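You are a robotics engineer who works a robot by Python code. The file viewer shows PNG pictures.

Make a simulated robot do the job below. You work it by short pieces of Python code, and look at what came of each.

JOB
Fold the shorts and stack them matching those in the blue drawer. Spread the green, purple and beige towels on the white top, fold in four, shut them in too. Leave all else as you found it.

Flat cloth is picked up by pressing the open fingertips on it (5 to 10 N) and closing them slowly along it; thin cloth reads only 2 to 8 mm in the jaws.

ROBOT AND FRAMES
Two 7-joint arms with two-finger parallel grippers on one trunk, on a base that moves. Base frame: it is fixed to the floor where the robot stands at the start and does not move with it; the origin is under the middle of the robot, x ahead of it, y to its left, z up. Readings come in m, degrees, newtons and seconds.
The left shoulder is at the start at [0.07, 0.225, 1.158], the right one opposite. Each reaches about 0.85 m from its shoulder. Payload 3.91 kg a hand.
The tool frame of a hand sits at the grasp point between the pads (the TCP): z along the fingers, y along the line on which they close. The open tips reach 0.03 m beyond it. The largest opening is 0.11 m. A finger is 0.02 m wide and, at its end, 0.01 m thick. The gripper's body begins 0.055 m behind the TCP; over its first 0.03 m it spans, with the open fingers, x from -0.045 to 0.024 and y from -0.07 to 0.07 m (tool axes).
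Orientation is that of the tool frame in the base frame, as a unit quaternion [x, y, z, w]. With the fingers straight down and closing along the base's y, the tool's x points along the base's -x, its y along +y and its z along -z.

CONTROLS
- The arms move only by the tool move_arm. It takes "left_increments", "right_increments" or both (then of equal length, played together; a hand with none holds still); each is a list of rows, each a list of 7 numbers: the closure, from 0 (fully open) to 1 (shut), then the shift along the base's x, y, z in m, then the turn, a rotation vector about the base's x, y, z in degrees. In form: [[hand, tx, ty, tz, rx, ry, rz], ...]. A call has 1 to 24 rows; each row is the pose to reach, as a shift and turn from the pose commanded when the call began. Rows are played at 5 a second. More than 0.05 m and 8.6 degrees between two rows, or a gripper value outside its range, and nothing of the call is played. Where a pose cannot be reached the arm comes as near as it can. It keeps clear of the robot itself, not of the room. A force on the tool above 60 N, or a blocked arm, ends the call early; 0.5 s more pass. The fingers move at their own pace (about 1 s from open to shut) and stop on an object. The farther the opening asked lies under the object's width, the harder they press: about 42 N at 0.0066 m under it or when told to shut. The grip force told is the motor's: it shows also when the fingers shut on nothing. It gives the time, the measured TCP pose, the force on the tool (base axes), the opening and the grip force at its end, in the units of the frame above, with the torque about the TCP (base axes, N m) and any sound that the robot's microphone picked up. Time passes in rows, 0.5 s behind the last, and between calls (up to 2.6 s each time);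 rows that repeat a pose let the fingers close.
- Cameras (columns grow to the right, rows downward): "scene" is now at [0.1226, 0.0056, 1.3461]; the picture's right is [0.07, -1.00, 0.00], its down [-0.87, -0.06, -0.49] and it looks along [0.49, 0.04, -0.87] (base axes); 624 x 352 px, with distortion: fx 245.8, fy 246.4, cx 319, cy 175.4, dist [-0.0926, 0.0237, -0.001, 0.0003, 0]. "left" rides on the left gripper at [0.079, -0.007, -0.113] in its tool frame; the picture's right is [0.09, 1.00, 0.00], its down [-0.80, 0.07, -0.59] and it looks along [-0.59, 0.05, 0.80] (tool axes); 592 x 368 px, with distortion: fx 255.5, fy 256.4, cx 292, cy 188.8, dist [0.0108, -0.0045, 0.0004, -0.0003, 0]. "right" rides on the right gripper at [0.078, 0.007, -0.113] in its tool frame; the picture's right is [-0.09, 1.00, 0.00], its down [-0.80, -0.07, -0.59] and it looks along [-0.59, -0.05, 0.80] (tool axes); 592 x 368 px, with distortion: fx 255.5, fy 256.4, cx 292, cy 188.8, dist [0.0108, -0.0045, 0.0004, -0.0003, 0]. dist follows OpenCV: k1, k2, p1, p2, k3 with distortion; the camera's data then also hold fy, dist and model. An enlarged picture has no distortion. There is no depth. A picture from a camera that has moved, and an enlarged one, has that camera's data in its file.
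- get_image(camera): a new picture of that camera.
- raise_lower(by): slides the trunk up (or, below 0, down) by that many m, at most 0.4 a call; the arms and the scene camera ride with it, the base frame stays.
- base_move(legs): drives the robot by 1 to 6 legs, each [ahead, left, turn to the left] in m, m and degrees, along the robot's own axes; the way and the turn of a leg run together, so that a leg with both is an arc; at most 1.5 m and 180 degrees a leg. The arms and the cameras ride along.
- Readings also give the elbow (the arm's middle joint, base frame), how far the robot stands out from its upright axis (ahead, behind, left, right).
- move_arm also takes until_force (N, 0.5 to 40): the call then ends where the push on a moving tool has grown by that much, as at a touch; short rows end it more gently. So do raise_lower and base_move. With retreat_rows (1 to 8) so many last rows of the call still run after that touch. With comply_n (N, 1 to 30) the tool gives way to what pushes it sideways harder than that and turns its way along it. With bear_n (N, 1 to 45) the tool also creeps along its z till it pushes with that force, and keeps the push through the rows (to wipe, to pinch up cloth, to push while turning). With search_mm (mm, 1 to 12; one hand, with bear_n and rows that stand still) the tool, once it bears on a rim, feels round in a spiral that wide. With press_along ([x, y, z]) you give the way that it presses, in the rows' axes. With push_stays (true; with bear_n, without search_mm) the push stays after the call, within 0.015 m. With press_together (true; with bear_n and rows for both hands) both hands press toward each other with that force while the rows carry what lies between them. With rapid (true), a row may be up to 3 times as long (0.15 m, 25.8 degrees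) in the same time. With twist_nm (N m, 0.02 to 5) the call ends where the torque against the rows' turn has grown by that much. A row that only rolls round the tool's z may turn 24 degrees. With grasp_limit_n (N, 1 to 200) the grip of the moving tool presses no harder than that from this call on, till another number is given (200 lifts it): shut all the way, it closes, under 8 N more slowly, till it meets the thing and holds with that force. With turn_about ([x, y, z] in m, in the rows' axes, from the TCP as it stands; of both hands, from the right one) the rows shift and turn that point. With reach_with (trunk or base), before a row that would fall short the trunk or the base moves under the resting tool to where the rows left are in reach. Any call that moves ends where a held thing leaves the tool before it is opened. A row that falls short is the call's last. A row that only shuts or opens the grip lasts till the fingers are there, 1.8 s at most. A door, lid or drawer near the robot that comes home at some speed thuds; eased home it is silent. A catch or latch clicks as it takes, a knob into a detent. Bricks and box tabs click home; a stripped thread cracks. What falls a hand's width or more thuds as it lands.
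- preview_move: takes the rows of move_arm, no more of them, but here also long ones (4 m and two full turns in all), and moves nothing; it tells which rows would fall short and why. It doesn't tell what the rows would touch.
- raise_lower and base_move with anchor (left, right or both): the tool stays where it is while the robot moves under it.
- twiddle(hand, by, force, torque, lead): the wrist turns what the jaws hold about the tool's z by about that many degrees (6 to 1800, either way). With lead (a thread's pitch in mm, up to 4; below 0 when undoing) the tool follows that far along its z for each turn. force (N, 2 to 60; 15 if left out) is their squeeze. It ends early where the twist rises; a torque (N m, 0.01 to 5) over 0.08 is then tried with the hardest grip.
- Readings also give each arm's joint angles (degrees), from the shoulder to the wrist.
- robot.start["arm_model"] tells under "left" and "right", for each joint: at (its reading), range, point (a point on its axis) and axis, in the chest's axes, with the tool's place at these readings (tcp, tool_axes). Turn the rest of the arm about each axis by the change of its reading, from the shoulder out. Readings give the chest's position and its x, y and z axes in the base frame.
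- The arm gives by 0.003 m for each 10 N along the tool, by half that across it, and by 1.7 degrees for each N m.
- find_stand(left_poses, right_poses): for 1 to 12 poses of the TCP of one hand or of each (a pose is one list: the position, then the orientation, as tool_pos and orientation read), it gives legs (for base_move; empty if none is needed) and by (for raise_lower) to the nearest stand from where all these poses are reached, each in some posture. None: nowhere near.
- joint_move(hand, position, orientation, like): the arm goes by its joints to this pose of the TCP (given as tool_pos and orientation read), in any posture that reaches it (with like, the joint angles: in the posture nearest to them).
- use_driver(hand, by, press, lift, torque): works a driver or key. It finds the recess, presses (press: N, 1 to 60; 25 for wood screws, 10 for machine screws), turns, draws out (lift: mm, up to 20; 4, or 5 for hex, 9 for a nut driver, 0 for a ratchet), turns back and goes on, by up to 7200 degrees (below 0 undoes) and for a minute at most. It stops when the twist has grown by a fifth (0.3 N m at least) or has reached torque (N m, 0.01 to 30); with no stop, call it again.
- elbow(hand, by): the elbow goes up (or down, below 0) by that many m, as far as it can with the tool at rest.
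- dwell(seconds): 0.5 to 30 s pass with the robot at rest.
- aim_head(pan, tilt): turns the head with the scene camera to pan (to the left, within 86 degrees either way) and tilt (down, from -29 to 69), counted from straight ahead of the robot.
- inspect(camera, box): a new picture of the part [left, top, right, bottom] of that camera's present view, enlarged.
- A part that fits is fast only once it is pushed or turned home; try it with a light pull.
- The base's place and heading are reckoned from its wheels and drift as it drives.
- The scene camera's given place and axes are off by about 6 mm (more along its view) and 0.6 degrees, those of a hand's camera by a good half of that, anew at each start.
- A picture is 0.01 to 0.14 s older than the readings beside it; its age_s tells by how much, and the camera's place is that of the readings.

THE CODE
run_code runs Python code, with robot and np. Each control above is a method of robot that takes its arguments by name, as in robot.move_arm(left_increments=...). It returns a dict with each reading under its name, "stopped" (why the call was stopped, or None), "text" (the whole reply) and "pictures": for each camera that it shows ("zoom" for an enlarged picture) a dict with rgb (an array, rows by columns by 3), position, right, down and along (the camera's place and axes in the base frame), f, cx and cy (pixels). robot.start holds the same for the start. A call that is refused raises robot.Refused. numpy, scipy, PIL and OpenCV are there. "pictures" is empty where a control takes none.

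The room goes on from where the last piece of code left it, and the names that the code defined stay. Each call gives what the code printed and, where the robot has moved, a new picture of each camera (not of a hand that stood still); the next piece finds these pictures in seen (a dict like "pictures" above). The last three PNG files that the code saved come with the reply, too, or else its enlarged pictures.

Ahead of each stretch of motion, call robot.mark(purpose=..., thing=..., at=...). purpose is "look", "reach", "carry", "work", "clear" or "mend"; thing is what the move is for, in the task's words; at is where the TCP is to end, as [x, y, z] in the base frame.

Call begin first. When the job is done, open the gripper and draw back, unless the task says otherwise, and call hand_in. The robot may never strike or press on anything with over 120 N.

Request:
begin()

```text
The code runs in /workdir/runs/start0.
time_s: 0.0
left_tool_pos: [0.3447, 0.3464, 0.6693]
left_orientation: [-0.001, 1.0, 0.0, -0.001]
left_ft_force: [0.0, 0.0, 0.0]
left_torque: [0.0, 0.0, 0.0]
left_grip_width: 0.11
left_grip_force: 0.0
left_joint angles: [-12.5, -8.5, 29.4, 107.9, -22.1, -92.9, -8.3]
left_elbow: [0.022, 0.19, 0.863]
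right_tool_pos: [0.3047, -0.0386, 0.6833]
right_orientation: [0.0, 1.0, 0.0, 0.0]
right_ft_force: [0.0, 0.0, 0.0]
right_torque: [0.0, 0.0, 0.0]
right_grip_width: 0.11
right_grip_force: 0.1
right_joint angles: [53.1, 23.4, -92.4, 102.9, -79.7, -36.8, 166.8]
right_elbow: [0.296, -0.326, 0.987]
trunk travel left (down, up): [-0.653, 0.287]
robot x, y, heading: [0.0033, -0.0018, 0.3]
stands out: [0.41, 0.26, 0.42, 0.38]
chest position: [0.0032, 0.0006, 1.1575]
chest axes: [[1.0, 0.0, -0.0027], [0.0, 1.0, -0.0005], [0.0027, 0.0005, 1.0]]
head pan, tilt: [4.2, 60.5]
at 0 s; pictures: scene, right, left
```

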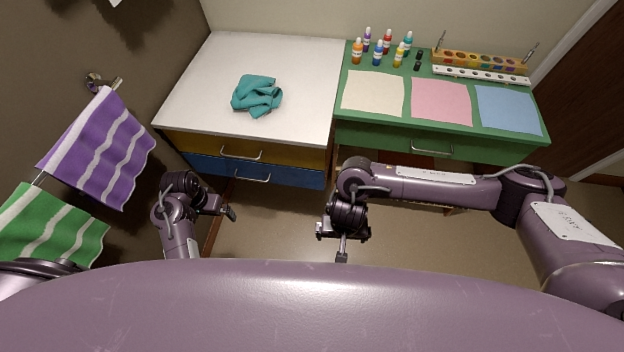

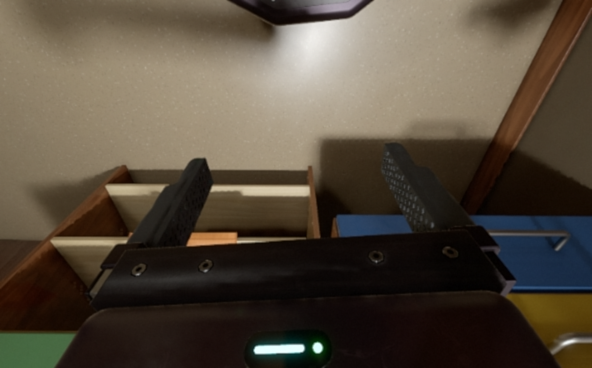

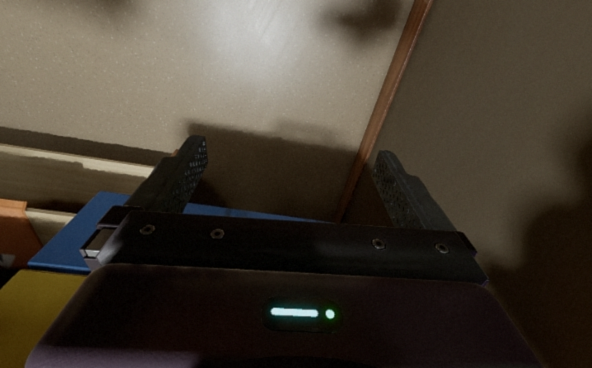

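```python
import numpy as np, cv2
from PIL import Image
print(robot.start.keys())
print(robot.start['arm_model'])
p=robot.start['pictures']['scene']
print({k:v for k,v in p.items() if k!='rgb'})
r=robot.inspect(camera='scene',box=[130,20,360,200]); Image.fromarray(r['pictures']['zoom']['rgb']).save('a.png')
print({k:v for k,v in r['pictures']['zoom'].items() if k!='rgb'}, r['pictures']['zoom']['rgb'].shape)
r=robot.inspect(camera='scene',box=[0,0,230,290]); Image.fromarray(r['pictures']['zoom']['rgb']).save('b.png')
r=robot.inspect(camera='scene',box=[210,60,310,130]); Image.fromarray(r['pictures']['zoom']['rgb']).save('c.png')
```

```text
dict_keys(['stopped', 'text', 'time_s', 'left_tool_pos', 'left_orientation', 'left_ft_force', 'left_torque', 'left_grip_width', 'left_grip_force', 'left_joint angles', 'left_elbow', 'right_tool_pos', 'right_orientation', 'right_ft_force', 'right_torque', 'right_grip_width', 'right_grip_force', 'right_joint angles', 'right_elbow', 'trunk travel left (down, up)', 'robot x, y, heading', 'stands out', 'chest position', 'chest axes', 'head pan, tilt', 'pictures', 'arm_model'])
{'left': {'at': [-12.55, -8.52, 29.38, 107.87, -22.09, -92.91, -8.32], 'range': [[-66.0, 170.0], [-23.0, 147.0], [-147.0, 147.0], [2.0, 144.0], [-84.0, 84.0], [-115.0, 115.0], [-172.0, 172.0]], 'point': [[0.0668, 0.1544, 0.0004], [0.0668, 0.2244, 0.0005], [0.0477, 0.2112, -0.0865], [0.0199, 0.1899, -0.2945], [0.2661, 0.3346, -0.2999], [0.3402, 0.3455, -0.2958], [0.3404, 0.3456, -0.3508]], 'axis': [[0.0, -1.0, -0.0005], [0.9767, 0.0001, -0.2146], [0.2122, 0.1476, 0.966], [0.5069, -0.8618, 0.0203], [-0.0543, -0.0084, 0.9985], [0.1461, -0.9893, -0.0004], [-0.0041, -0.001, 1.0]], 'slides': [False, False, False, False, False, False, False], 'tcp': [0.341, 0.3457, -0.4858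], 'tool_axes': [[-1.0, -0.0015, -0.0041], [-0.0015, 1.0, 0.001], [0.0041, 0.001, -1.0]]}, 'right': {'at': [53.06, 23.38, -92.38, 102.86, -79.73, -36.84, 166.77], 'range': [[-66.0, 170.0], [-23.0, 147.0], [-147.0, 147.0], [2.0, 144.0], [-84.0, 84.0], [-115.0, 115.0], [-172.0, 172.0]], 'point': [[0.0668, -0.1556, 0.0003], [0.0668, -0.2256, 0.0003], [0.133, -0.2612, -0.0492], [0.2932, -0.3262, -0.1701], [0.3436, -0.0498, -0.2222], [0.3001, -0.0395, -0.2824], [0.3003, -0.0394, -0.3374]], 'axis': [[0.0, -1.0, -0.0005], [-0.5987, 0.0004, -0.8009], [0.7352, -0.3966, -0.5498], [0.6114, 0.0377, 0.7904], [0.7819, -0.1825, -0.5961], [0.2288, 0.9735, 0.0022], [0.0047, 0.0011, -1.0]], 'slides': [False, False, False, False, False, False, False], 'tcp': [0.301, -0.0393, -0.4724], 'tool_axes': [[-1.0, -0.0001, -0.0047], [-0.0001, 1.0, 0.0011], [0.0047, 0.0011, -1.0]]}}
{'position': array([0.1226, 0.0056, 1.3461]), 'right': array([ 7.240e-02, -9.974e-01,  3.000e-04]), 'down': array([-0.869 , -0.0632, -0.4907]), 'along': array([ 0.4895,  0.0353, -0.8713]), 'f': 245.8, 'cx': 319.0, 'cy': 175.4, 'fy': 246.4, 'dist': array([-0.0926,  0.0237, -0.001 ,  0.0003,  0.    ]), 'model': 'radial', 'age_s': 0.037}
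{'position': array([0.1226, 0.0056, 1.3461]), 'right': array([ 7.240e-02, -9.974e-01,  3.000e-04]), 'down': array([-0.869 , -0.0632, -0.4907]), 'along': array([ 0.4895,  0.0353, -0.8713]), 'f': 445.5, 'cx': 458.5, 'cy': 302.9, 'age_s': 0.037} (350, 624, 3)
at 0 s; pictures: a.png, b.png, c.png
```

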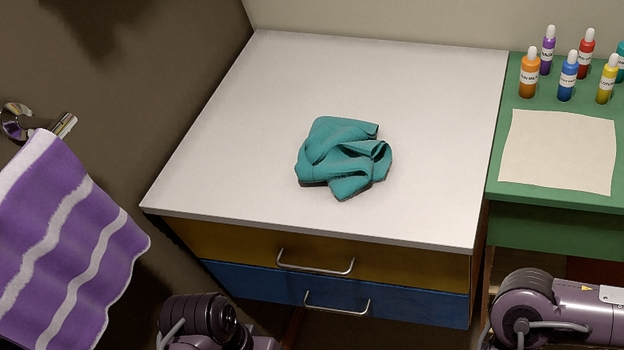

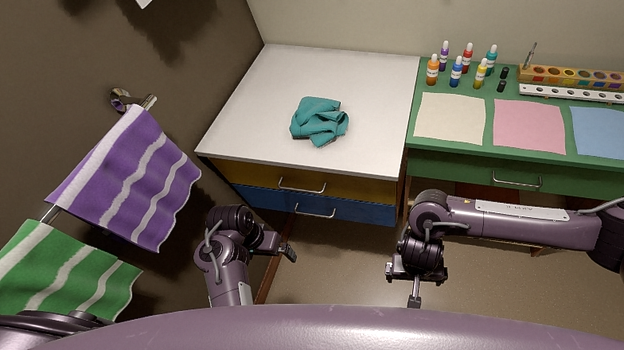

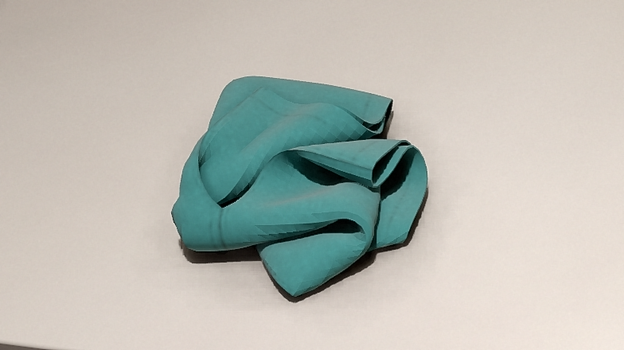

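```python
S0=robot.start['pictures']['scene']
def ray(p,u,v):
    fy=p.get('fy',p['f'])
    if 'dist' in p and p['dist'] is not None:
        K=np.array([[p['f'],0,p['cx']],[0,fy,p['cy']],[0,0,1.]])
        x,y=cv2.undistortPointsIter(np.array([[[u,v]]],float),K,np.array(p['dist'],float),None,None,(3,100,1e-9))[0,0]
    else:
        x,y=(u-p['cx'])/p['f'],(v-p['cy'])/fy
    d=np.array(p['along'])+x*np.array(p['right'])+y*np.array(p['down'])
    return np.array(p['position'],float),d/np.linalg.norm(d)
def hit(p,u,v,val,ax=2):
    o,d=ray(p,u,v); return o+d*(val-o[ax])/d[ax]
def proj(p,P):
    P=np.atleast_2d(np.array(P,float))-np.array(p['position'])
    z=P@np.array(p['along']); x=P@np.array(p['right'])/z; y=P@np.array(p['down'])/z
    if 'dist' in p:
        k1,k2,p1,p2,k3=p['dist']; r2=x*x+y*y; s=1+k1*r2+k2*r2*r2+k3*r2**3
        x,y=x*s+2*p1*x*y+p2*(r2+2*x*x), y*s+p1*(r2+2*y*y)+2*p2*x*y
    return np.stack([p['f']*x+p['cx'],p.get('fy',p['f'])*y+p['cy']],-1)
def tri(*obs):
    A=np.zeros((3,3));b=np.zeros(3);rs=[]
    for p,u,v in obs:
        o,d=ray(p,u,v);M=np.eye(3)-np.outer(d,d);A+=M;b+=M@o;rs.append((o,M))
    X=np.linalg.solve(A,b)
    return X,[float(np.linalg.norm(M@(X-o))) for o,M in rs]
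def save(p,n,s=1):
    im=Image.fromarray(p['rgb'] if isinstance(p,dict) else p)
    if s!=1: im=im.resize((int(im.width*s),int(im.height*s)),Image.LANCZOS)
    im.save(n)
def zoom(cam,box,n=None,s=1):
    p=robot.inspect(camera=cam,box=list(box))['pictures']['zoom']
    if n: save(p,n,s)
    return p
np.set_printoptions(precision=4,suppress=True)
Z0=zoom('scene',[130,20,360,200])
robot.mark(purpose='look',thing='towels on the rail',at=[0.3447,0.3464,0.6693])
r=robot.aim_head(pan=75,tilt=35)
print(r['text'])
S1=robot.get_image(camera='scene')['pictures']['scene']
save(S1,'a.png',2)
```

```text
time_s: 1.8
left_tool_pos: [0.3444, 0.3466, 0.6696]
left_orientation: [-0.001, 1.0, 0.0, -0.001]
left_ft_force: [0.1, -0.5, -0.2]
left_torque: [0.08, 0.0, 0.02]
left_grip_width: 0.11
left_grip_force: 0.1
left_joint angles: [-12.5, -8.6, 29.5, 107.9, -22.1, -93.0, -8.4]
left_elbow: [0.022, 0.19, 0.863]
right_tool_pos: [0.3044, -0.0386, 0.6832]
right_orientation: [0.0, 1.0, 0.0, -0.001]
right_ft_force: [-0.2, -1.1, 1.0]
right_torque: [0.16, -0.06, 0.01]
right_grip_width: 0.11
right_grip_force: 0.0
right_joint angles: [53.0, 23.3, -92.4, 102.8, -79.8, -36.8, 166.8]
right_elbow: [0.296, -0.326, 0.987]
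trunk travel left (down, up): [-0.653, 0.287]
robot x, y, heading: [0.0033, -0.0018, 0.3]
stands out: [0.41, 0.26, 0.42, 0.38]
chest position: [0.0031, 0.0006, 1.1575]
chest axes: [[1.0, 0.0, -0.0027], [0.0, 1.0, -0.0005], [0.0027, 0.0005, 1.0]]
head pan, tilt: [75.0, 34.9]
at 2 s; pictures: scene, a.png
```

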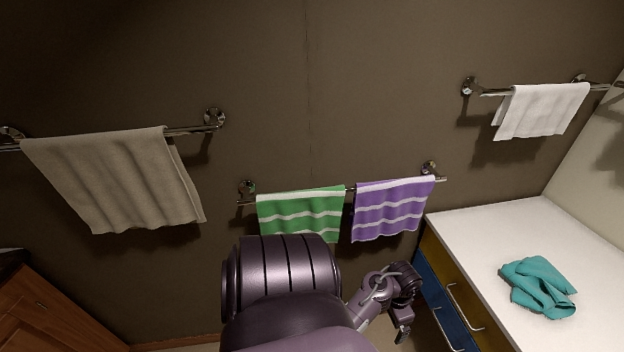

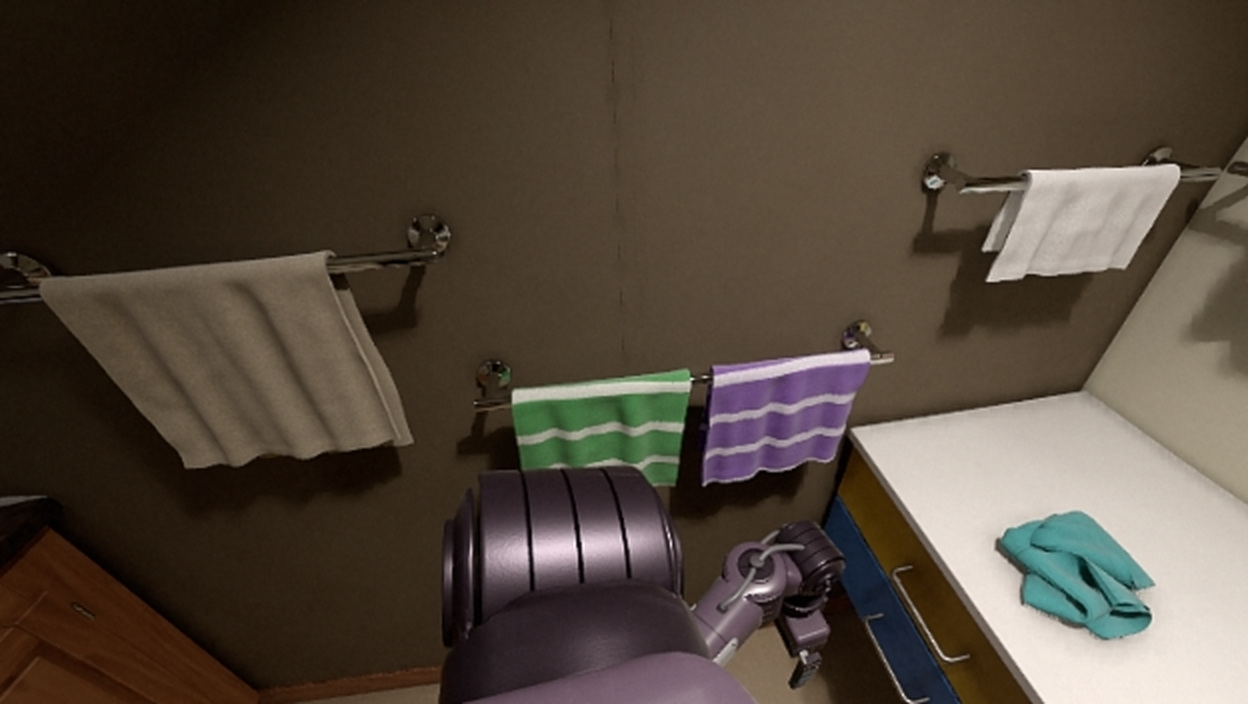

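```python
print({k:v for k,v in S1.items() if k!='rgb'})
Z1a=zoom('scene',[0,90,240,250],'a.png',2)
Z1b=zoom('scene',[230,150,450,270],'b.png',2)
Z1c=zoom('scene',[400,180,624,352],'c.png',2)
for z in (Z1a,Z1b,Z1c): print(z['f'],z['cx'],z['cy'],z['rgb'].shape)
```

```text
{'position': array([0.0778, 0.0905, 1.3829]), 'right': array([ 0.966 , -0.2585, -0.0025]), 'down': array([-0.1503, -0.5536, -0.8191]), 'along': array([ 0.2104,  0.7916, -0.5737]), 'f': 245.8, 'cx': 319.0, 'cy': 175.4, 'fy': 246.4, 'dist': array([-0.0926,  0.0237, -0.001 ,  0.0003,  0.    ]), 'model': 'radial', 'age_s': 0.03}
490.8 702.9 185.5 (350, 624, 3)
673.7 250.5 75.9 (350, 624, 3)
456.5 -29.8 -8.8 (350, 624, 3)
at 2 s; pictures: a.png, b.png, c.png
```

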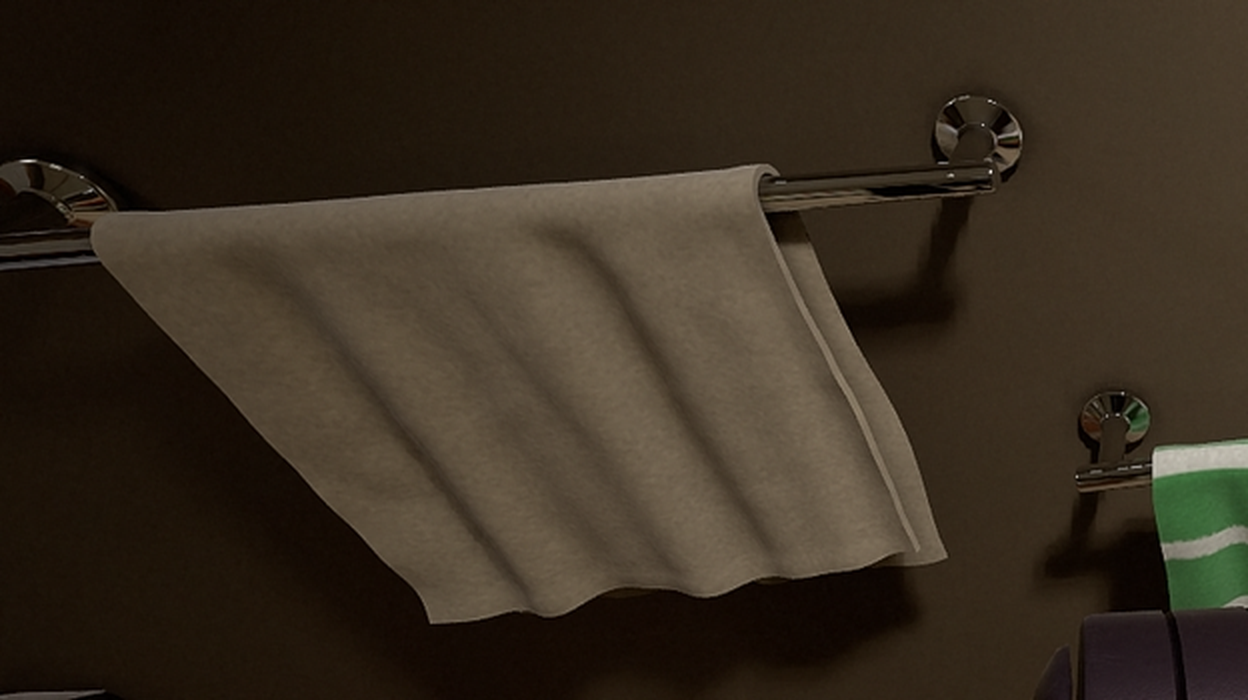

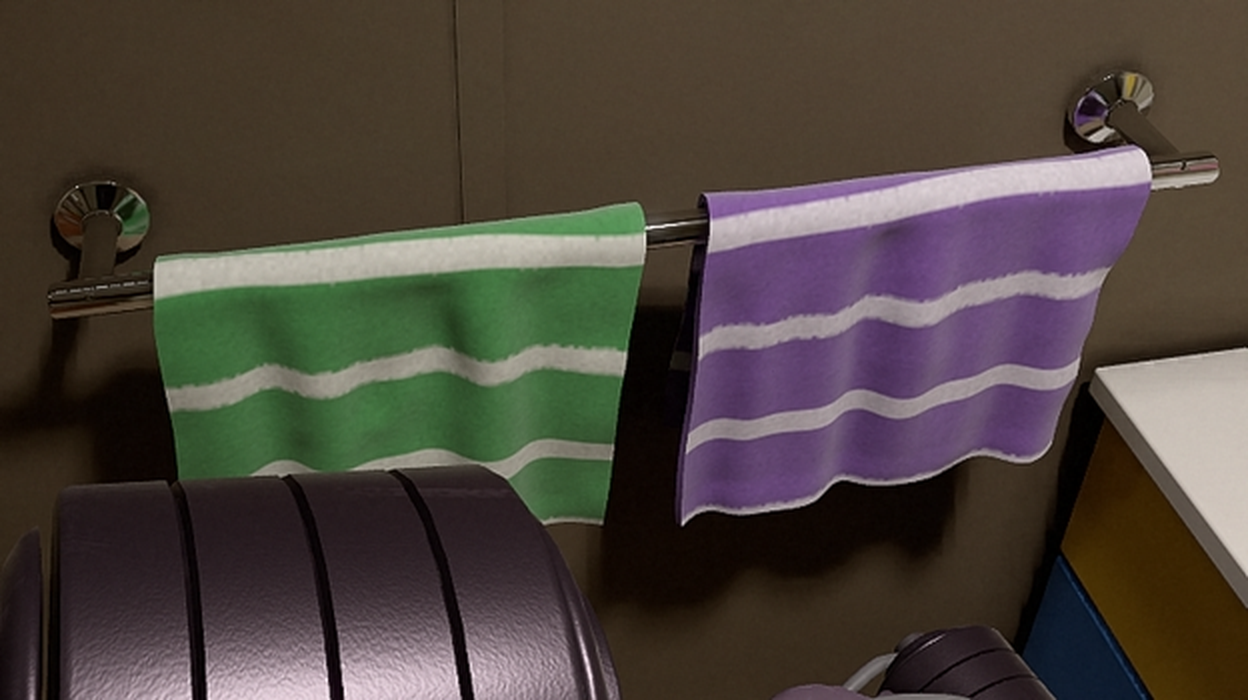

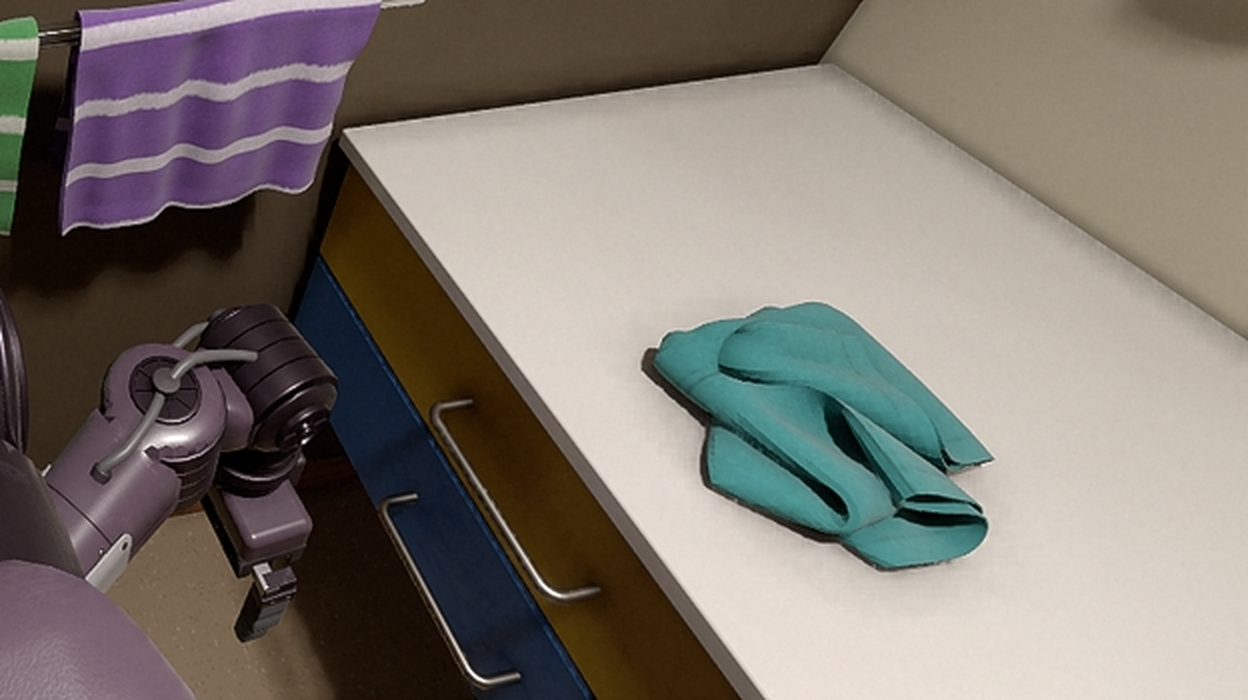

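```python
pairs={'FL':((139.5,206.5),(342,129)),'BL':((257,29.5),(825,64)),'yhL':((282,249),(470,402)),'yhR':((354,259),(598,591)),'bhL':((307.5,291),(416,497)),'bhR':((369.5,300),(519,678)),'sh':((378,125),(993,460))}
for k,(a,b) in pairs.items():
    print(k,tri((Z0,*a),(Z1c,b[0]/2,b[1]/2)))
print('rail end',tri((Z0,72,117),(Z1b,1218/2,168/2)))
print('rose',tri((Z0,14,118),(Z1b,1110/2,107/2)))
for z in (0.7,0.75,0.8):
    print(z,[hit(Z0,u,v,z) for u,v in [(139.5,206.5),(257,29.5),(508,51),(473,249)]])
save(Z0,'a.png',2)
```

```text
FL (array([0.651 , 0.646 , 0.7102]), [0.006850288385293937, 0.0068502883852937565])
BL (array([1.2307, 0.592 , 0.7149]), [0.006207689652029936, 0.006207689652029828])
yhL (array([0.6271, 0.3945, 0.6302]), [0.00471761827630074, 0.004717618276300893])
yhR (array([0.6144, 0.2478, 0.6287]), [0.004532141727788818, 0.004532141727788906])
bhL (array([0.6309, 0.3946, 0.462 ]), [0.00497020737224068, 0.0049702073722405656])
bhR (array([0.6182, 0.2474, 0.4595]), [0.004307717500854529, 0.004307717500854276])
sh (array([0.8435, 0.216 , 0.7599]), [0.003972978793402731, 0.003972978793402855])
rail end (array([0.5948, 0.5564, 0.9559]), [0.006712016558129301, 0.0067120165581293365])
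rose (array([0.5855, 0.6321, 0.9526]), [0.003001186883949953, 0.0030011868839500398])
0.7 [array([0.6508, 0.6499, 0.7   ]), array([1.2442, 0.6006, 0.7   ]), array([ 1.1986, -0.0377,  0.7   ]), array([0.5977, 0.0139, 0.7   ])]
0.75 [array([0.6099, 0.6   , 0.75  ]), array([1.1574, 0.5546, 0.75  ]), array([ 1.1153, -0.0343,  0.75  ]), array([0.5609, 0.0133, 0.75  ])]
0.8 [array([0.5691, 0.5502, 0.8   ]), array([1.0706, 0.5085, 0.8   ]), array([ 1.0321, -0.031 ,  0.8   ]), array([0.5241, 0.0127, 0.8   ])]
at 2 s; pictures: a.png
```

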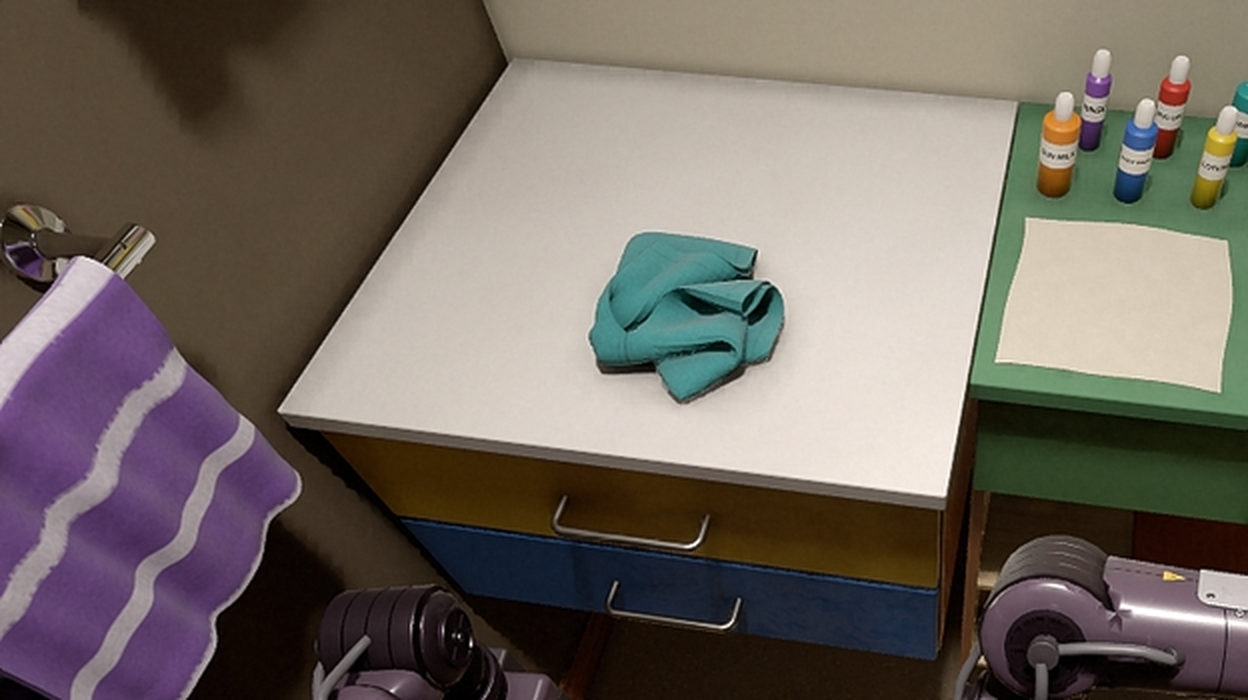

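```python
ZR=zoom('right',[320,190,592,368],'a.png',2)
ZL=zoom('left',[0,150,400,368],'b.png',2)
print({k:v for k,v in ZR.items() if k!='rgb'})
Z1d=zoom('scene',[420,260,510,352],'c.png',2)
```

```text
{'position': array([ 0.2256, -0.0319,  0.7967]), 'right': array([ 0.0878,  0.9961, -0.002 ]), 'down': array([ 0.8023, -0.0696,  0.5929]), 'along': array([ 0.5905, -0.0537, -0.8053]), 'f': 540.0, 'cx': -47.2, 'cy': -2.3, 'age_s': 0.018}
at 2 s; pictures: a.png, b.png, c.png
```

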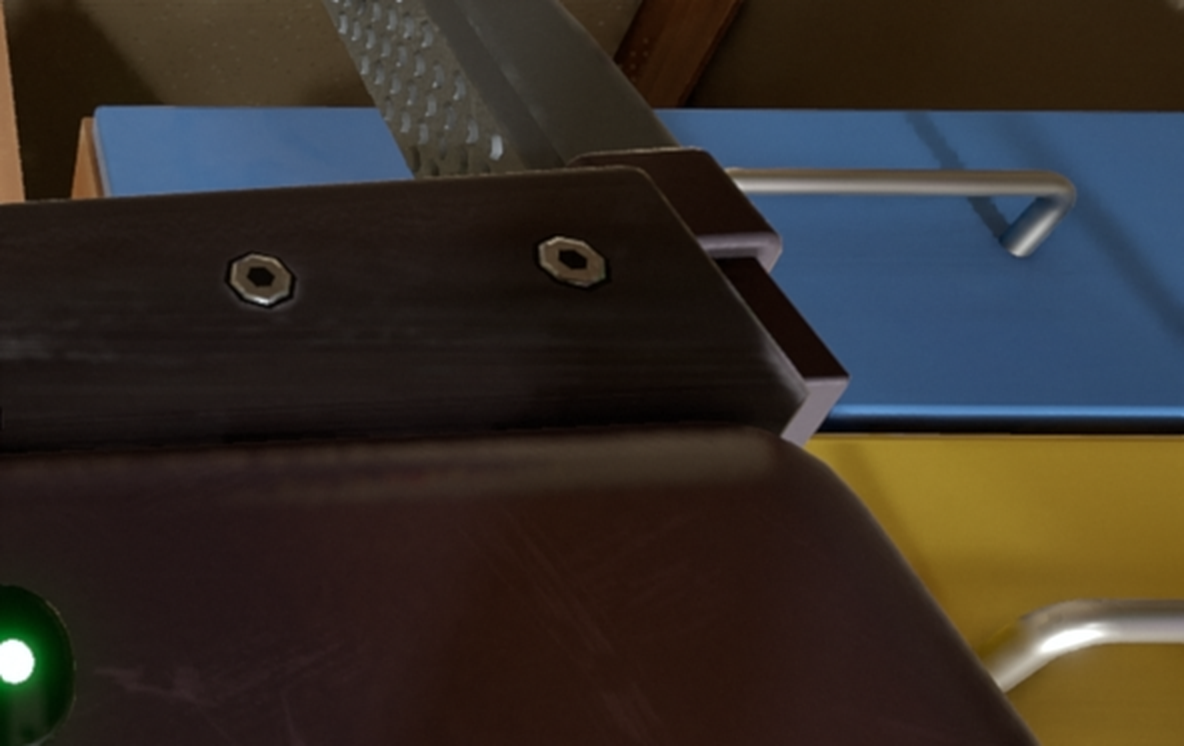

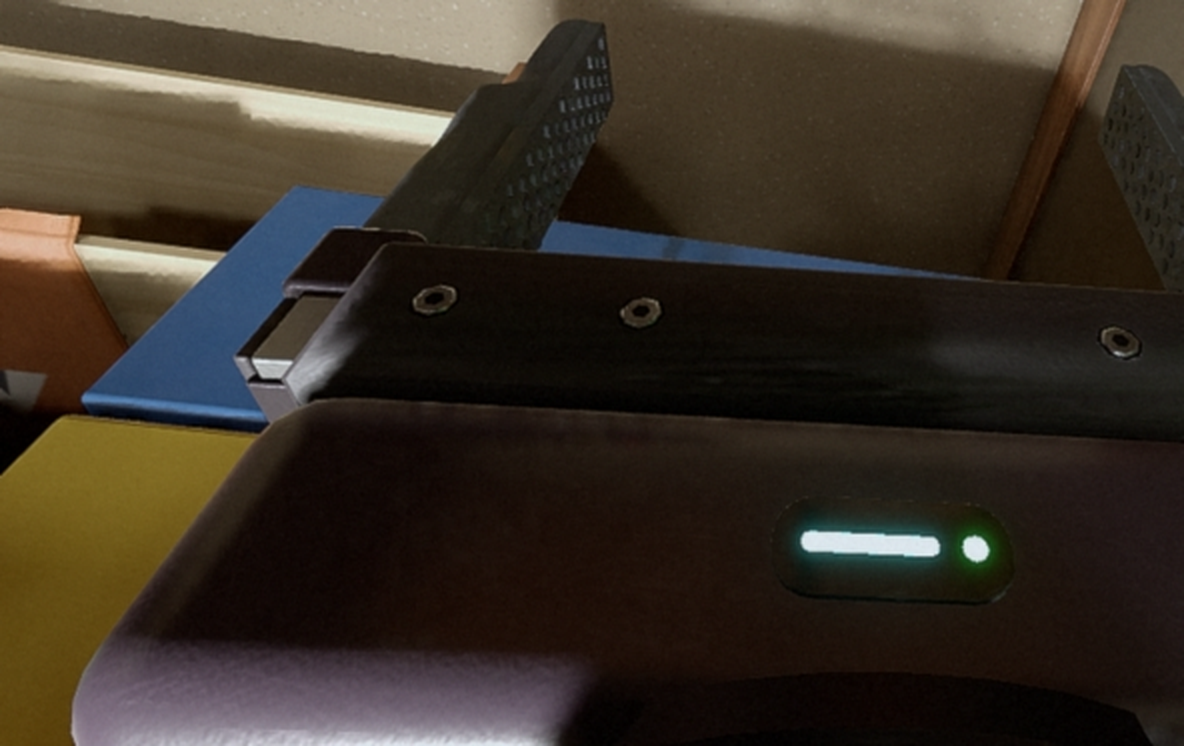

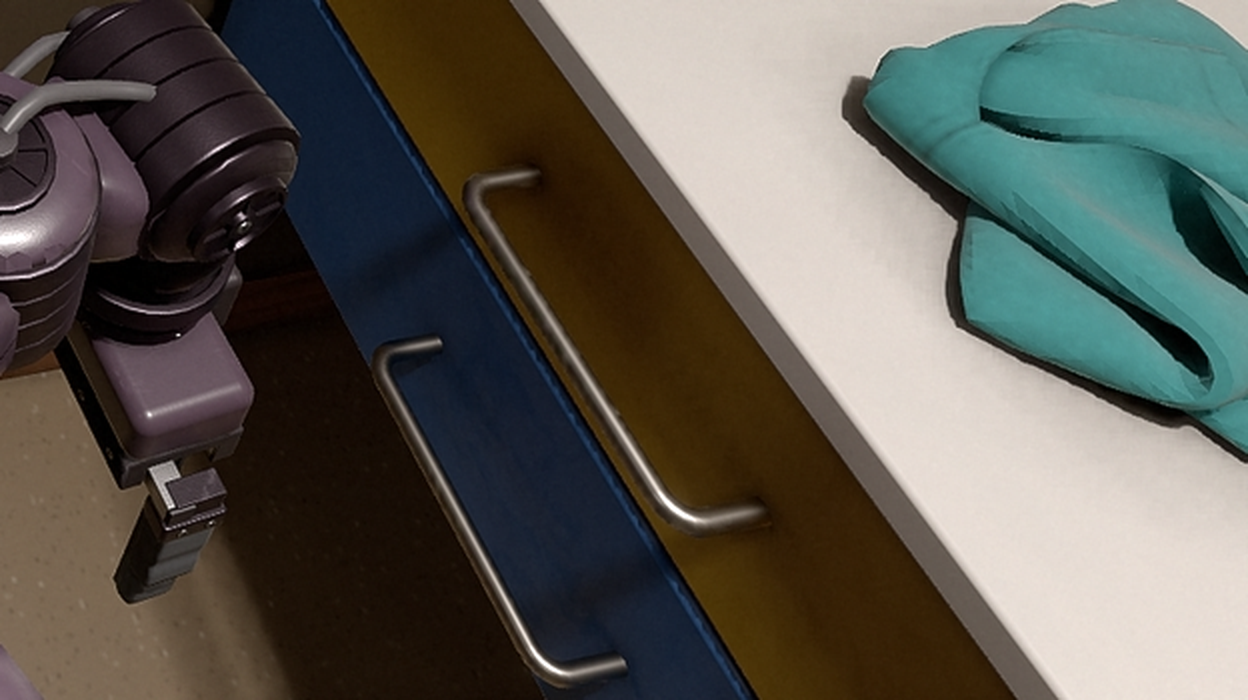

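```python
print('bh left base',tri((Z0,307.5,291),(Z1d,440/2,343/2),(ZR,1018/2,245/2)))
print('bh left bend',tri((Z0,305.5,304),(Z1d,380/2,358/2),(ZR,1068/2,186/2)))
print('bh right bend',tri((Z0,366,314),(Z1d,555/2,678/2)))
print('blue BR',tri((Z0,468,329.5),(ZR,97/2,106/2),(ZL,295/2,186/2)))
print('blue TR',tri((Z0,469,296),(ZL,82/2,400/2)))
print('yh right base',tri((Z0,354,259),(Z1d,768/2,512/2),(ZR,985/2,690/2)))
```

```text
bh left base (array([0.6022, 0.3779, 0.5084]), [0.00592131672660581, 0.006361921810434196, 0.004000370290199079])
bh left bend (array([0.5675, 0.3767, 0.5098]), [0.00835226538633457, 0.0072213241840461, 0.004848485578443896])
bh right bend (array([0.5901, 0.2538, 0.4458]), [0.005840781800102261, 0.005840781800102236])
blue BR (array([0.5738, 0.0217, 0.4177]), [0.005663545804980163, 0.005312936726596385, 0.0027611443961299558])
blue TR (array([0.5773, 0.0172, 0.5683]), [0.00015140922399506653, 0.00015140922399474278])
yh right base (array([0.5869, 0.2374, 0.6683]), [0.005546857080987943, 0.005367817081507254, 0.00165340624484809])
at 2 s; pictures: none, as the robot has not moved
```

```python
from scipy.spatial.transform import Rotation as Rot, Slerp
from scipy.optimize import least_squares
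for z in (0.75,0.76):
    c=[hit(Z0,u/2,v/2,z) for u,v in [(278,411),(512,59),(1016,101),(946,497)]]
    print(z,c)
    print([np.degrees(np.arctan2(*(c[i]-c[j])[[1,0]])) for i,j in [(1,0),(2,3),(0,3),(1,2)]],[np.linalg.norm(c[i]-c[j]) for i,j in [(1,0),(2,3),(0,3),(1,2)]])
AM=robot.start['arm_model']
def fk(h,q,chest=None):
    m=AM[h]; R=np.eye(3); t=np.zeros(3); pts=[]
    for i in range(7):
        a=np.array(m['axis'][i]); a=a/np.linalg.norm(a); p=np.array(m['point'][i])
        pts.append(R@p+t)
        Ri=Rot.from_rotvec(a*np.radians(q[i]-m['at'][i])).as_matrix()
        t=t+R@(p-Ri@p); R=R@Ri
    tcp=R@np.array(m['tcp'])+t; Rt=R@np.array(m['tool_axes']).T
    pts=np.array(pts+[tcp])
    if chest is not None:
        cp,cR=chest; pts=pts@cR.T+cp; Rt=cR@Rt
    return pts,Rt
ST=dict(r)
def chest(): return np.array(ST['chest position']),np.array(ST['chest axes']).T
print(fk('left',ST['left_joint angles'],chest()))
pv=robot.preview_move(left_increments=[[0.5,0.2,-0.04,-0.16,0,-60,0]])
print(pv)
```

```text
0.75 [array([0.6121, 0.6018, 0.75  ]), array([1.1573, 0.5569, 0.75  ]), array([ 1.1172, -0.0343,  0.75  ]), array([0.5619, 0.0134, 0.75  ])]
[np.float64(-4.711991669043066), np.float64(-4.905526639494671), np.float64(85.12602525627908), np.float64(86.12417615882086)] [np.float64(0.5470243441688044), np.float64(0.55734497068229), np.float64(0.590631048171577), np.float64(0.5925743991151239)]
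0.76 [array([0.6039, 0.5918, 0.76  ]), array([1.1399, 0.5477, 0.76  ]), array([ 1.1005, -0.0336,  0.76  ]), array([0.5545, 0.0132, 0.76  ])]
[np.float64(-4.711991669043069), np.float64(-4.905526639494671), np.float64(85.12602525627908), np.float64(86.12417615882089)] [np.float64(0.5378476230789065), np.float64(0.5479951137676401), np.float64(0.580722793714748), np.float64(0.5826335435688209)]
(array([[0.0699, 0.155 , 1.1576],
       [0.0699, 0.225 , 1.1577],
       [0.0506, 0.2116, 1.0708],
       [0.0225, 0.19  , 0.8629],
       [0.2683, 0.3352, 0.8569],
       [0.3424, 0.3463, 0.8608],
       [0.3424, 0.3463, 0.8058],
       [0.3426, 0.3462, 0.6708]]), array([[-1.    , -0.0023,  0.0009],
       [-0.0023,  1.    , -0.0004],
       [-0.0009, -0.0004, -1.    ]]))
{'stopped': None, 'text': 'every row is in reach', 'every row is in reach': '', 'pictures': {}}
at 2 s; pictures: scene
```

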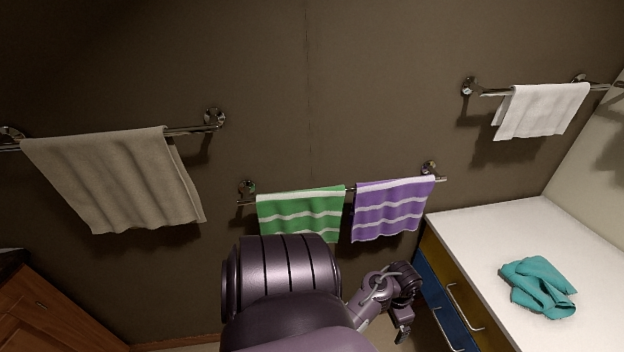

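```python
TH=np.radians(-4.75); OFF=np.zeros(3)
def RZ(d): return Rot.from_euler('z',d,degrees=True).as_matrix()
def RY(d): return Rot.from_euler('y',d,degrees=True).as_matrix()
def RX(d): return Rot.from_euler('x',d,degrees=True).as_matrix()
def RW(): return RZ(np.degrees(TH))
def toB(p): return np.array(p,float)@RW().T+OFF
def toR(p): return (np.array(p,float)-OFF)@RW()
def roomcam(p):
    q=dict(p); q['position']=toR(p['position'])
    for k in ('right','down','along'): q[k]=np.array(p[k])@RW()
    return q
DOWN=np.diag([-1.,1,-1])
def frame(z,y):
    z=np.array(z,float);z/=np.linalg.norm(z);y=np.array(y,float);y-=z*(y@z);y/=np.linalg.norm(y)
    return np.stack([np.cross(y,z),y,z],1)
def meas(h): return toR(ST[h+'_tool_pos']),RW().T@Rot.from_quat(ST[h+'_orientation']).as_matrix()
GR={'left':0.,'right':0.}
CMD={}
def sync(h=None):
    for k in ([h] if h else ['left','right']): CMD[k]=meas(k)
sync()
LOG=[]
def upd(r):
    for k,v in r.items():
        if k not in('pictures',): ST[k]=v
    return r
def show(r=None):
    if r is not None and r.get('stopped'): print('STOPPED:',r['stopped'])
    if r is not None:
        std=('time_s','left_','right_','trunk','robot x','stands','chest','head')
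        for l in r['text'].split('\n'):
            if l.strip() and not l.startswith(std): print('  >',l)
    for h in('left','right'):
        p,R=meas(h)
        print(h,'p',p,'z',R[:,2].round(2),'y',R[:,1].round(2),'F',ST[h+'_ft_force'],'w',ST[h+'_grip_width'],'gf',ST[h+'_grip_force'],'q',ST[h+'_joint angles'],'el',toR(ST[h+'_elbow']).round(2))
    b=ST['robot x, y, heading']; print('t',ST['time_s'],'base',toR([b[0],b[1],0])[:2],round(b[2]-np.degrees(TH),1),'chest z',ST['chest position'][2],ST['stands out'])
def plan(paths,step=0.04,ang=8.0,smooth=True):
    # paths: {hand:[(p,R,g),...]} same number of waypoints; returns {hand:[(p,R,g) per row]}
    hs=list(paths); n=len(paths[hs[0]]); W={}
    for h in hs:
        w=[(CMD[h][0],CMD[h][1],GR[h])]
        for p,R,g in paths[h]:
            w.append((w[-1][0] if p is None else np.array(p,float),w[-1][1] if R is None else R,w[-1][2] if g is None else g))
        W[h]=w
    steps=np.broadcast_to(step,(n,))
    L=[max(max(np.linalg.norm(W[h][i+1][0]-W[h][i][0])/steps[i],np.degrees(Rot.from_matrix(W[h][i+1][1]@W[h][i][1].T).magnitude())/ang,1e-3) for h in hs) for i in range(n)]
    T=np.concatenate([[0],np.cumsum(L)]); N=max(1,int(np.ceil(T[-1]-1e-6))); ts=np.linspace(0,T[-1],N+1)[1:]
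    out={}
    for h in hs:
        P=np.array([w[0] for w in W[h]]); G=[w[2] for w in W[h]]
        sl=Slerp(T,Rot.from_matrix([w[1] for w in W[h]]))
        out[h]=[(np.array([np.interp(t,T,P[:,k]) for k in range(3)]),sl(min(t,T[-1])).as_matrix(),float(np.interp(t,T,G))) for t in ts]
    return out
def rows(h,seq,base=None):
    p0,R0=base or CMD[h]
    return [[float(np.clip(g,0,1))]+list(map(float,RW()@(p-p0)))+list(map(float,np.degrees(RW()@Rot.from_matrix(R@R0.T).as_rotvec()))) for p,R,g in seq]
def play(seqs,**kw):
    hs=list(seqs); N=len(seqs[hs[0]]); nch=int(np.ceil(N/24)); sz=int(np.ceil(N/nch))
    for i in range(0,N,sz):
        r=upd(robot.move_arm(**{h+'_increments':rows(h,seqs[h][i:i+sz]) for h in hs},**kw)); LOG.append(r)
        bad=False
        for h in hs:
            p,R,g=seqs[h][i:i+sz][-1]; GR[h]=g; pm,Rm=meas(h)
            e=np.linalg.norm(pm-p); ea=np.degrees(Rot.from_matrix(Rm@R.T).magnitude())
            if r['stopped'] or any(k in kw for k in('bear_n','comply_n')): sync(h)
            else: CMD[h]=(p,R)
            if (e>0.008 or ea>3) and not kw: print('OFF',h,round(e,4),round(ea,1)); bad=True
        if r['stopped'] or bad: break
    return r
def go(left=None,right=None,step=0.04,ang=8.0,hold=0,**kw):
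    s=plan({h:v for h,v in(('left',left),('right',right)) if v},step,ang)
    for h in s: s[h]+= [s[h][-1]]*hold
    return play(s,**kw)
def prev(left=None,right=None):
    a={}
    for h,v in(('left',left),('right',right)):
        if v:
            w=[];lp,lR=CMD[h]
            for p,R,g in v:
                lp=lp if p is None else np.array(p,float); lR=lR if R is None else R; w.append((lp,lR,g or 0))
            a[h+'_increments']=rows(h,w)
    t=robot.preview_move(**a)['text']; print(t); return t
def mark(purpose,thing,at): robot.mark(purpose=purpose,thing=thing,at=[float(x) for x in toB(at)])
def chestR():
    cp,cR=chest(); return toR(cp),RW().T@cR
def ik(h,p,R,q0,ch=None,wq=0.02):
    ch=ch or chestR(); rg=np.array(AM[h]['range']); q0=np.clip(np.array(q0,float),rg[:,0]+.5,rg[:,1]-.5)
    def f(q):
        P,Rt=fk(h,q,ch); return np.concatenate([(P[-1]-p)*1000,np.degrees(Rot.from_matrix(Rt@R.T).as_rotvec())*3,wq*(q-q0)])
    s=least_squares(f,q0,bounds=(rg[:,0],rg[:,1])); e=f(s.x)
    return s.x,np.linalg.norm(e[:3]),np.linalg.norm(e[3:6])/3,fk(h,s.x,ch)[0]
def track(h,seq,q0=None,ch=None,every=3):
    q=np.array(ST[h+'_joint angles'] if q0 is None else q0)
    for i,(p,R,g) in enumerate(seq):
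        q,e,ea,P=ik(h,p,R,q,ch,0.2)
        if i%every==0 or i==len(seq)-1: print(i,p.round(2),q.round(0),'err',round(e,1),round(ea,1),'el',P[3].round(2))
    return q
A=roomcam(Z1a);B=roomcam(Z1b)
for Yw in (0.655,):
    print('roses',hit(B,1110/2,107/2,Yw,1),hit(roomcam(Z0),14,118,Yw,1),hit(B,50,111,Yw,1),hit(A,978/2,135/2,Yw,1))
    for Y in (0.575,0.59):
        print(Y,'rail',hit(B,1218/2,168/2,Y,1),hit(roomcam(Z0),72,117,Y,1),hit(B,25,151,Y,1),hit(A,995/2,178/2,Y,1))
for sgn in (1,-1):
    Rh=frame([np.cos(.45),0,-np.sin(.45)],[0,0,sgn])
    print(sgn,Rh[:,0])
    W=[([0.45,0.351,0.545],Rh,0.6),([0.525,0.351,0.512],Rh,0.6),([0.2,0.351,0.512],Rh,1)]
    prev(left=W)
    cp,cR=chestR()
    track('left',plan({'left':W})['left'],ch=(cp,cR),every=4)
```

```text
roses [0.5141 0.655  0.9724] [0.5152 0.655  0.964 ] [-0.0337  0.655   0.9686] [-0.0723  0.655   1.1771]
0.575 rail [0.5223 0.575  0.986 ] [0.5231 0.575  0.9691] [-0.0473  0.575   0.9872] [-0.0493  0.575   1.1843]
0.59 rail [0.5365 0.59   0.9736] [0.5338 0.59   0.959 ] [-0.0509  0.59    0.9748] [-0.053   0.59    1.1781]
1 [-0.  1.  0.]
every row is in reach
0 [0.32 0.37 0.66] [-16.  -4.  24. 107. -23. -86.  -8.] err 0.1 0.1 el [-0.01  0.21  0.86]
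4 [0.36 0.37 0.62] [-24.  21.  -2. 103.  -4. -57. -13.] err 0.2 0.2 el [-0.05  0.33  0.89]
8 [0.4  0.36 0.59] [-19.  30. -20.  90.  14. -28. -32.] err 0.1 0.1 el [-0.03  0.37  0.9 ]
12 [0.44 0.35 0.55] [ -8.  30. -32.  66.  19.   5. -48.] err 0.2 0.1 el [0.02 0.37 0.89]
16 [0.48 0.35 0.51] [  6.  21. -35.  40.  17.  20. -52.] err 0.4 0.1 el [0.09 0.33 0.88]
20 [0.32 0.35 0.51] [-19.  29. -33.  61.  28.  23. -50.] err 0.1 0.0 el [-0.03  0.36  0.9 ]
23 [0.2  0.35 0.51] [-33.  29. -31.  62.  36.  32. -47.] err 0.0 0.0 el [-0.09  0.35  0.92]
-1 [ 0. -1. -0.]
left hand would fall short: row 1, 2, 3 (row 1: the arm would meet the robot's body; short by 0.165 m and 92.0 degrees; another posture of the arm reaches the last pose; with reach_with the robot looks for a place from which the rows are in reach)
0 [0.32 0.37 0.66] [ -9. -13.  34. 105. -21. -90.  -9.] err 0.1 0.1 el [0.02 0.17 0.86]
4 [0.37 0.37 0.62] [  5. -23.  61.  94. -40. -75.   6.] err 0.5 0.3 el [0.1  0.13 0.88]
8 [0.41 0.36 0.59] [ 13. -23.  78.  78. -51. -54.  20.] err 0.1 0.1 el [0.13 0.14 0.88]
12 [0.45 0.35 0.55] [ 19. -18.  91.  54. -53. -31.  23.] err 0.2 0.1 el [0.15 0.16 0.88]
16 [0.47 0.35 0.51] [ 20.  -6.  92.  28. -49. -21.  13.] err 0.6 0.2 el [0.15 0.23 0.87]
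20 [0.32 0.35 0.51] [  7. -13.  99.  46. -69. -27.  24.] err 0.1 0.0 el [0.09 0.19 0.86]
23 [0.2  0.35 0.51] [ -4. -10. 103.  42. -81. -25.  27.] err 0.1 0.1 el [0.03 0.2  0.86]
at 2 s; pictures: scene
```

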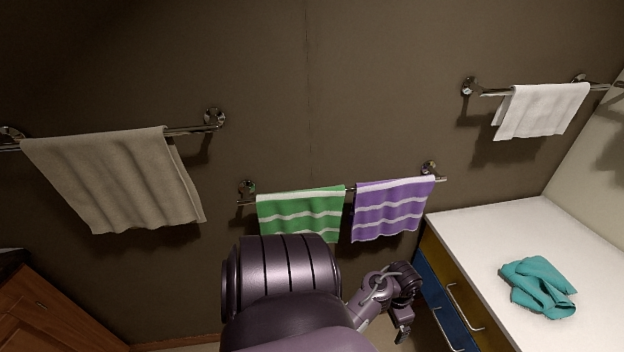

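```python
Rh=frame([np.cos(.45),0,-np.sin(.45)],[0,0,1])
mark('reach','blue drawer handle',[0.46,0.351,0.542])
upd(robot.aim_head(pan=22,tilt=60))
r=go(left=[([0.46,0.351,0.542],Rh,0.55)])
show(r)
PL=roomcam(robot.get_image(camera='left')['pictures']['left']); save(PL,'a.png',2)
Z2=roomcam(zoom('scene',[240,110,400,220],'b.png',2))
```

```text
> left joints allow a turn about the tool's z of: [190.0, -310.0]
left p [0.4607 0.3508 0.5415] z [ 0.9  -0.   -0.43] y [ 0.43 -0.    0.9 ] F [2.9, 1.5, -0.6] w 0.049 gf 0.1 q [-0.4, 30.2, -41.5, 57.1, 23.3, 11.0, -45.0] el [0.05 0.37 0.89]
right p [ 0.3066 -0.013   0.6833] z [-0. -0. -1.] y [-0.08  1.    0.  ] F [-0.8, -0.8, 1.2] w 0.11 gf 0.1 q [53.0, 23.3, -92.4, 102.9, -79.8, -36.8, 166.9] el [ 0.32 -0.3   0.99]
t 6.7 base [ 0.0034 -0.0015] 5.0 chest z 1.1575 [0.53, 0.26, 0.44, 0.38]
at 7 s; pictures: scene, left, a.png, b.png
```

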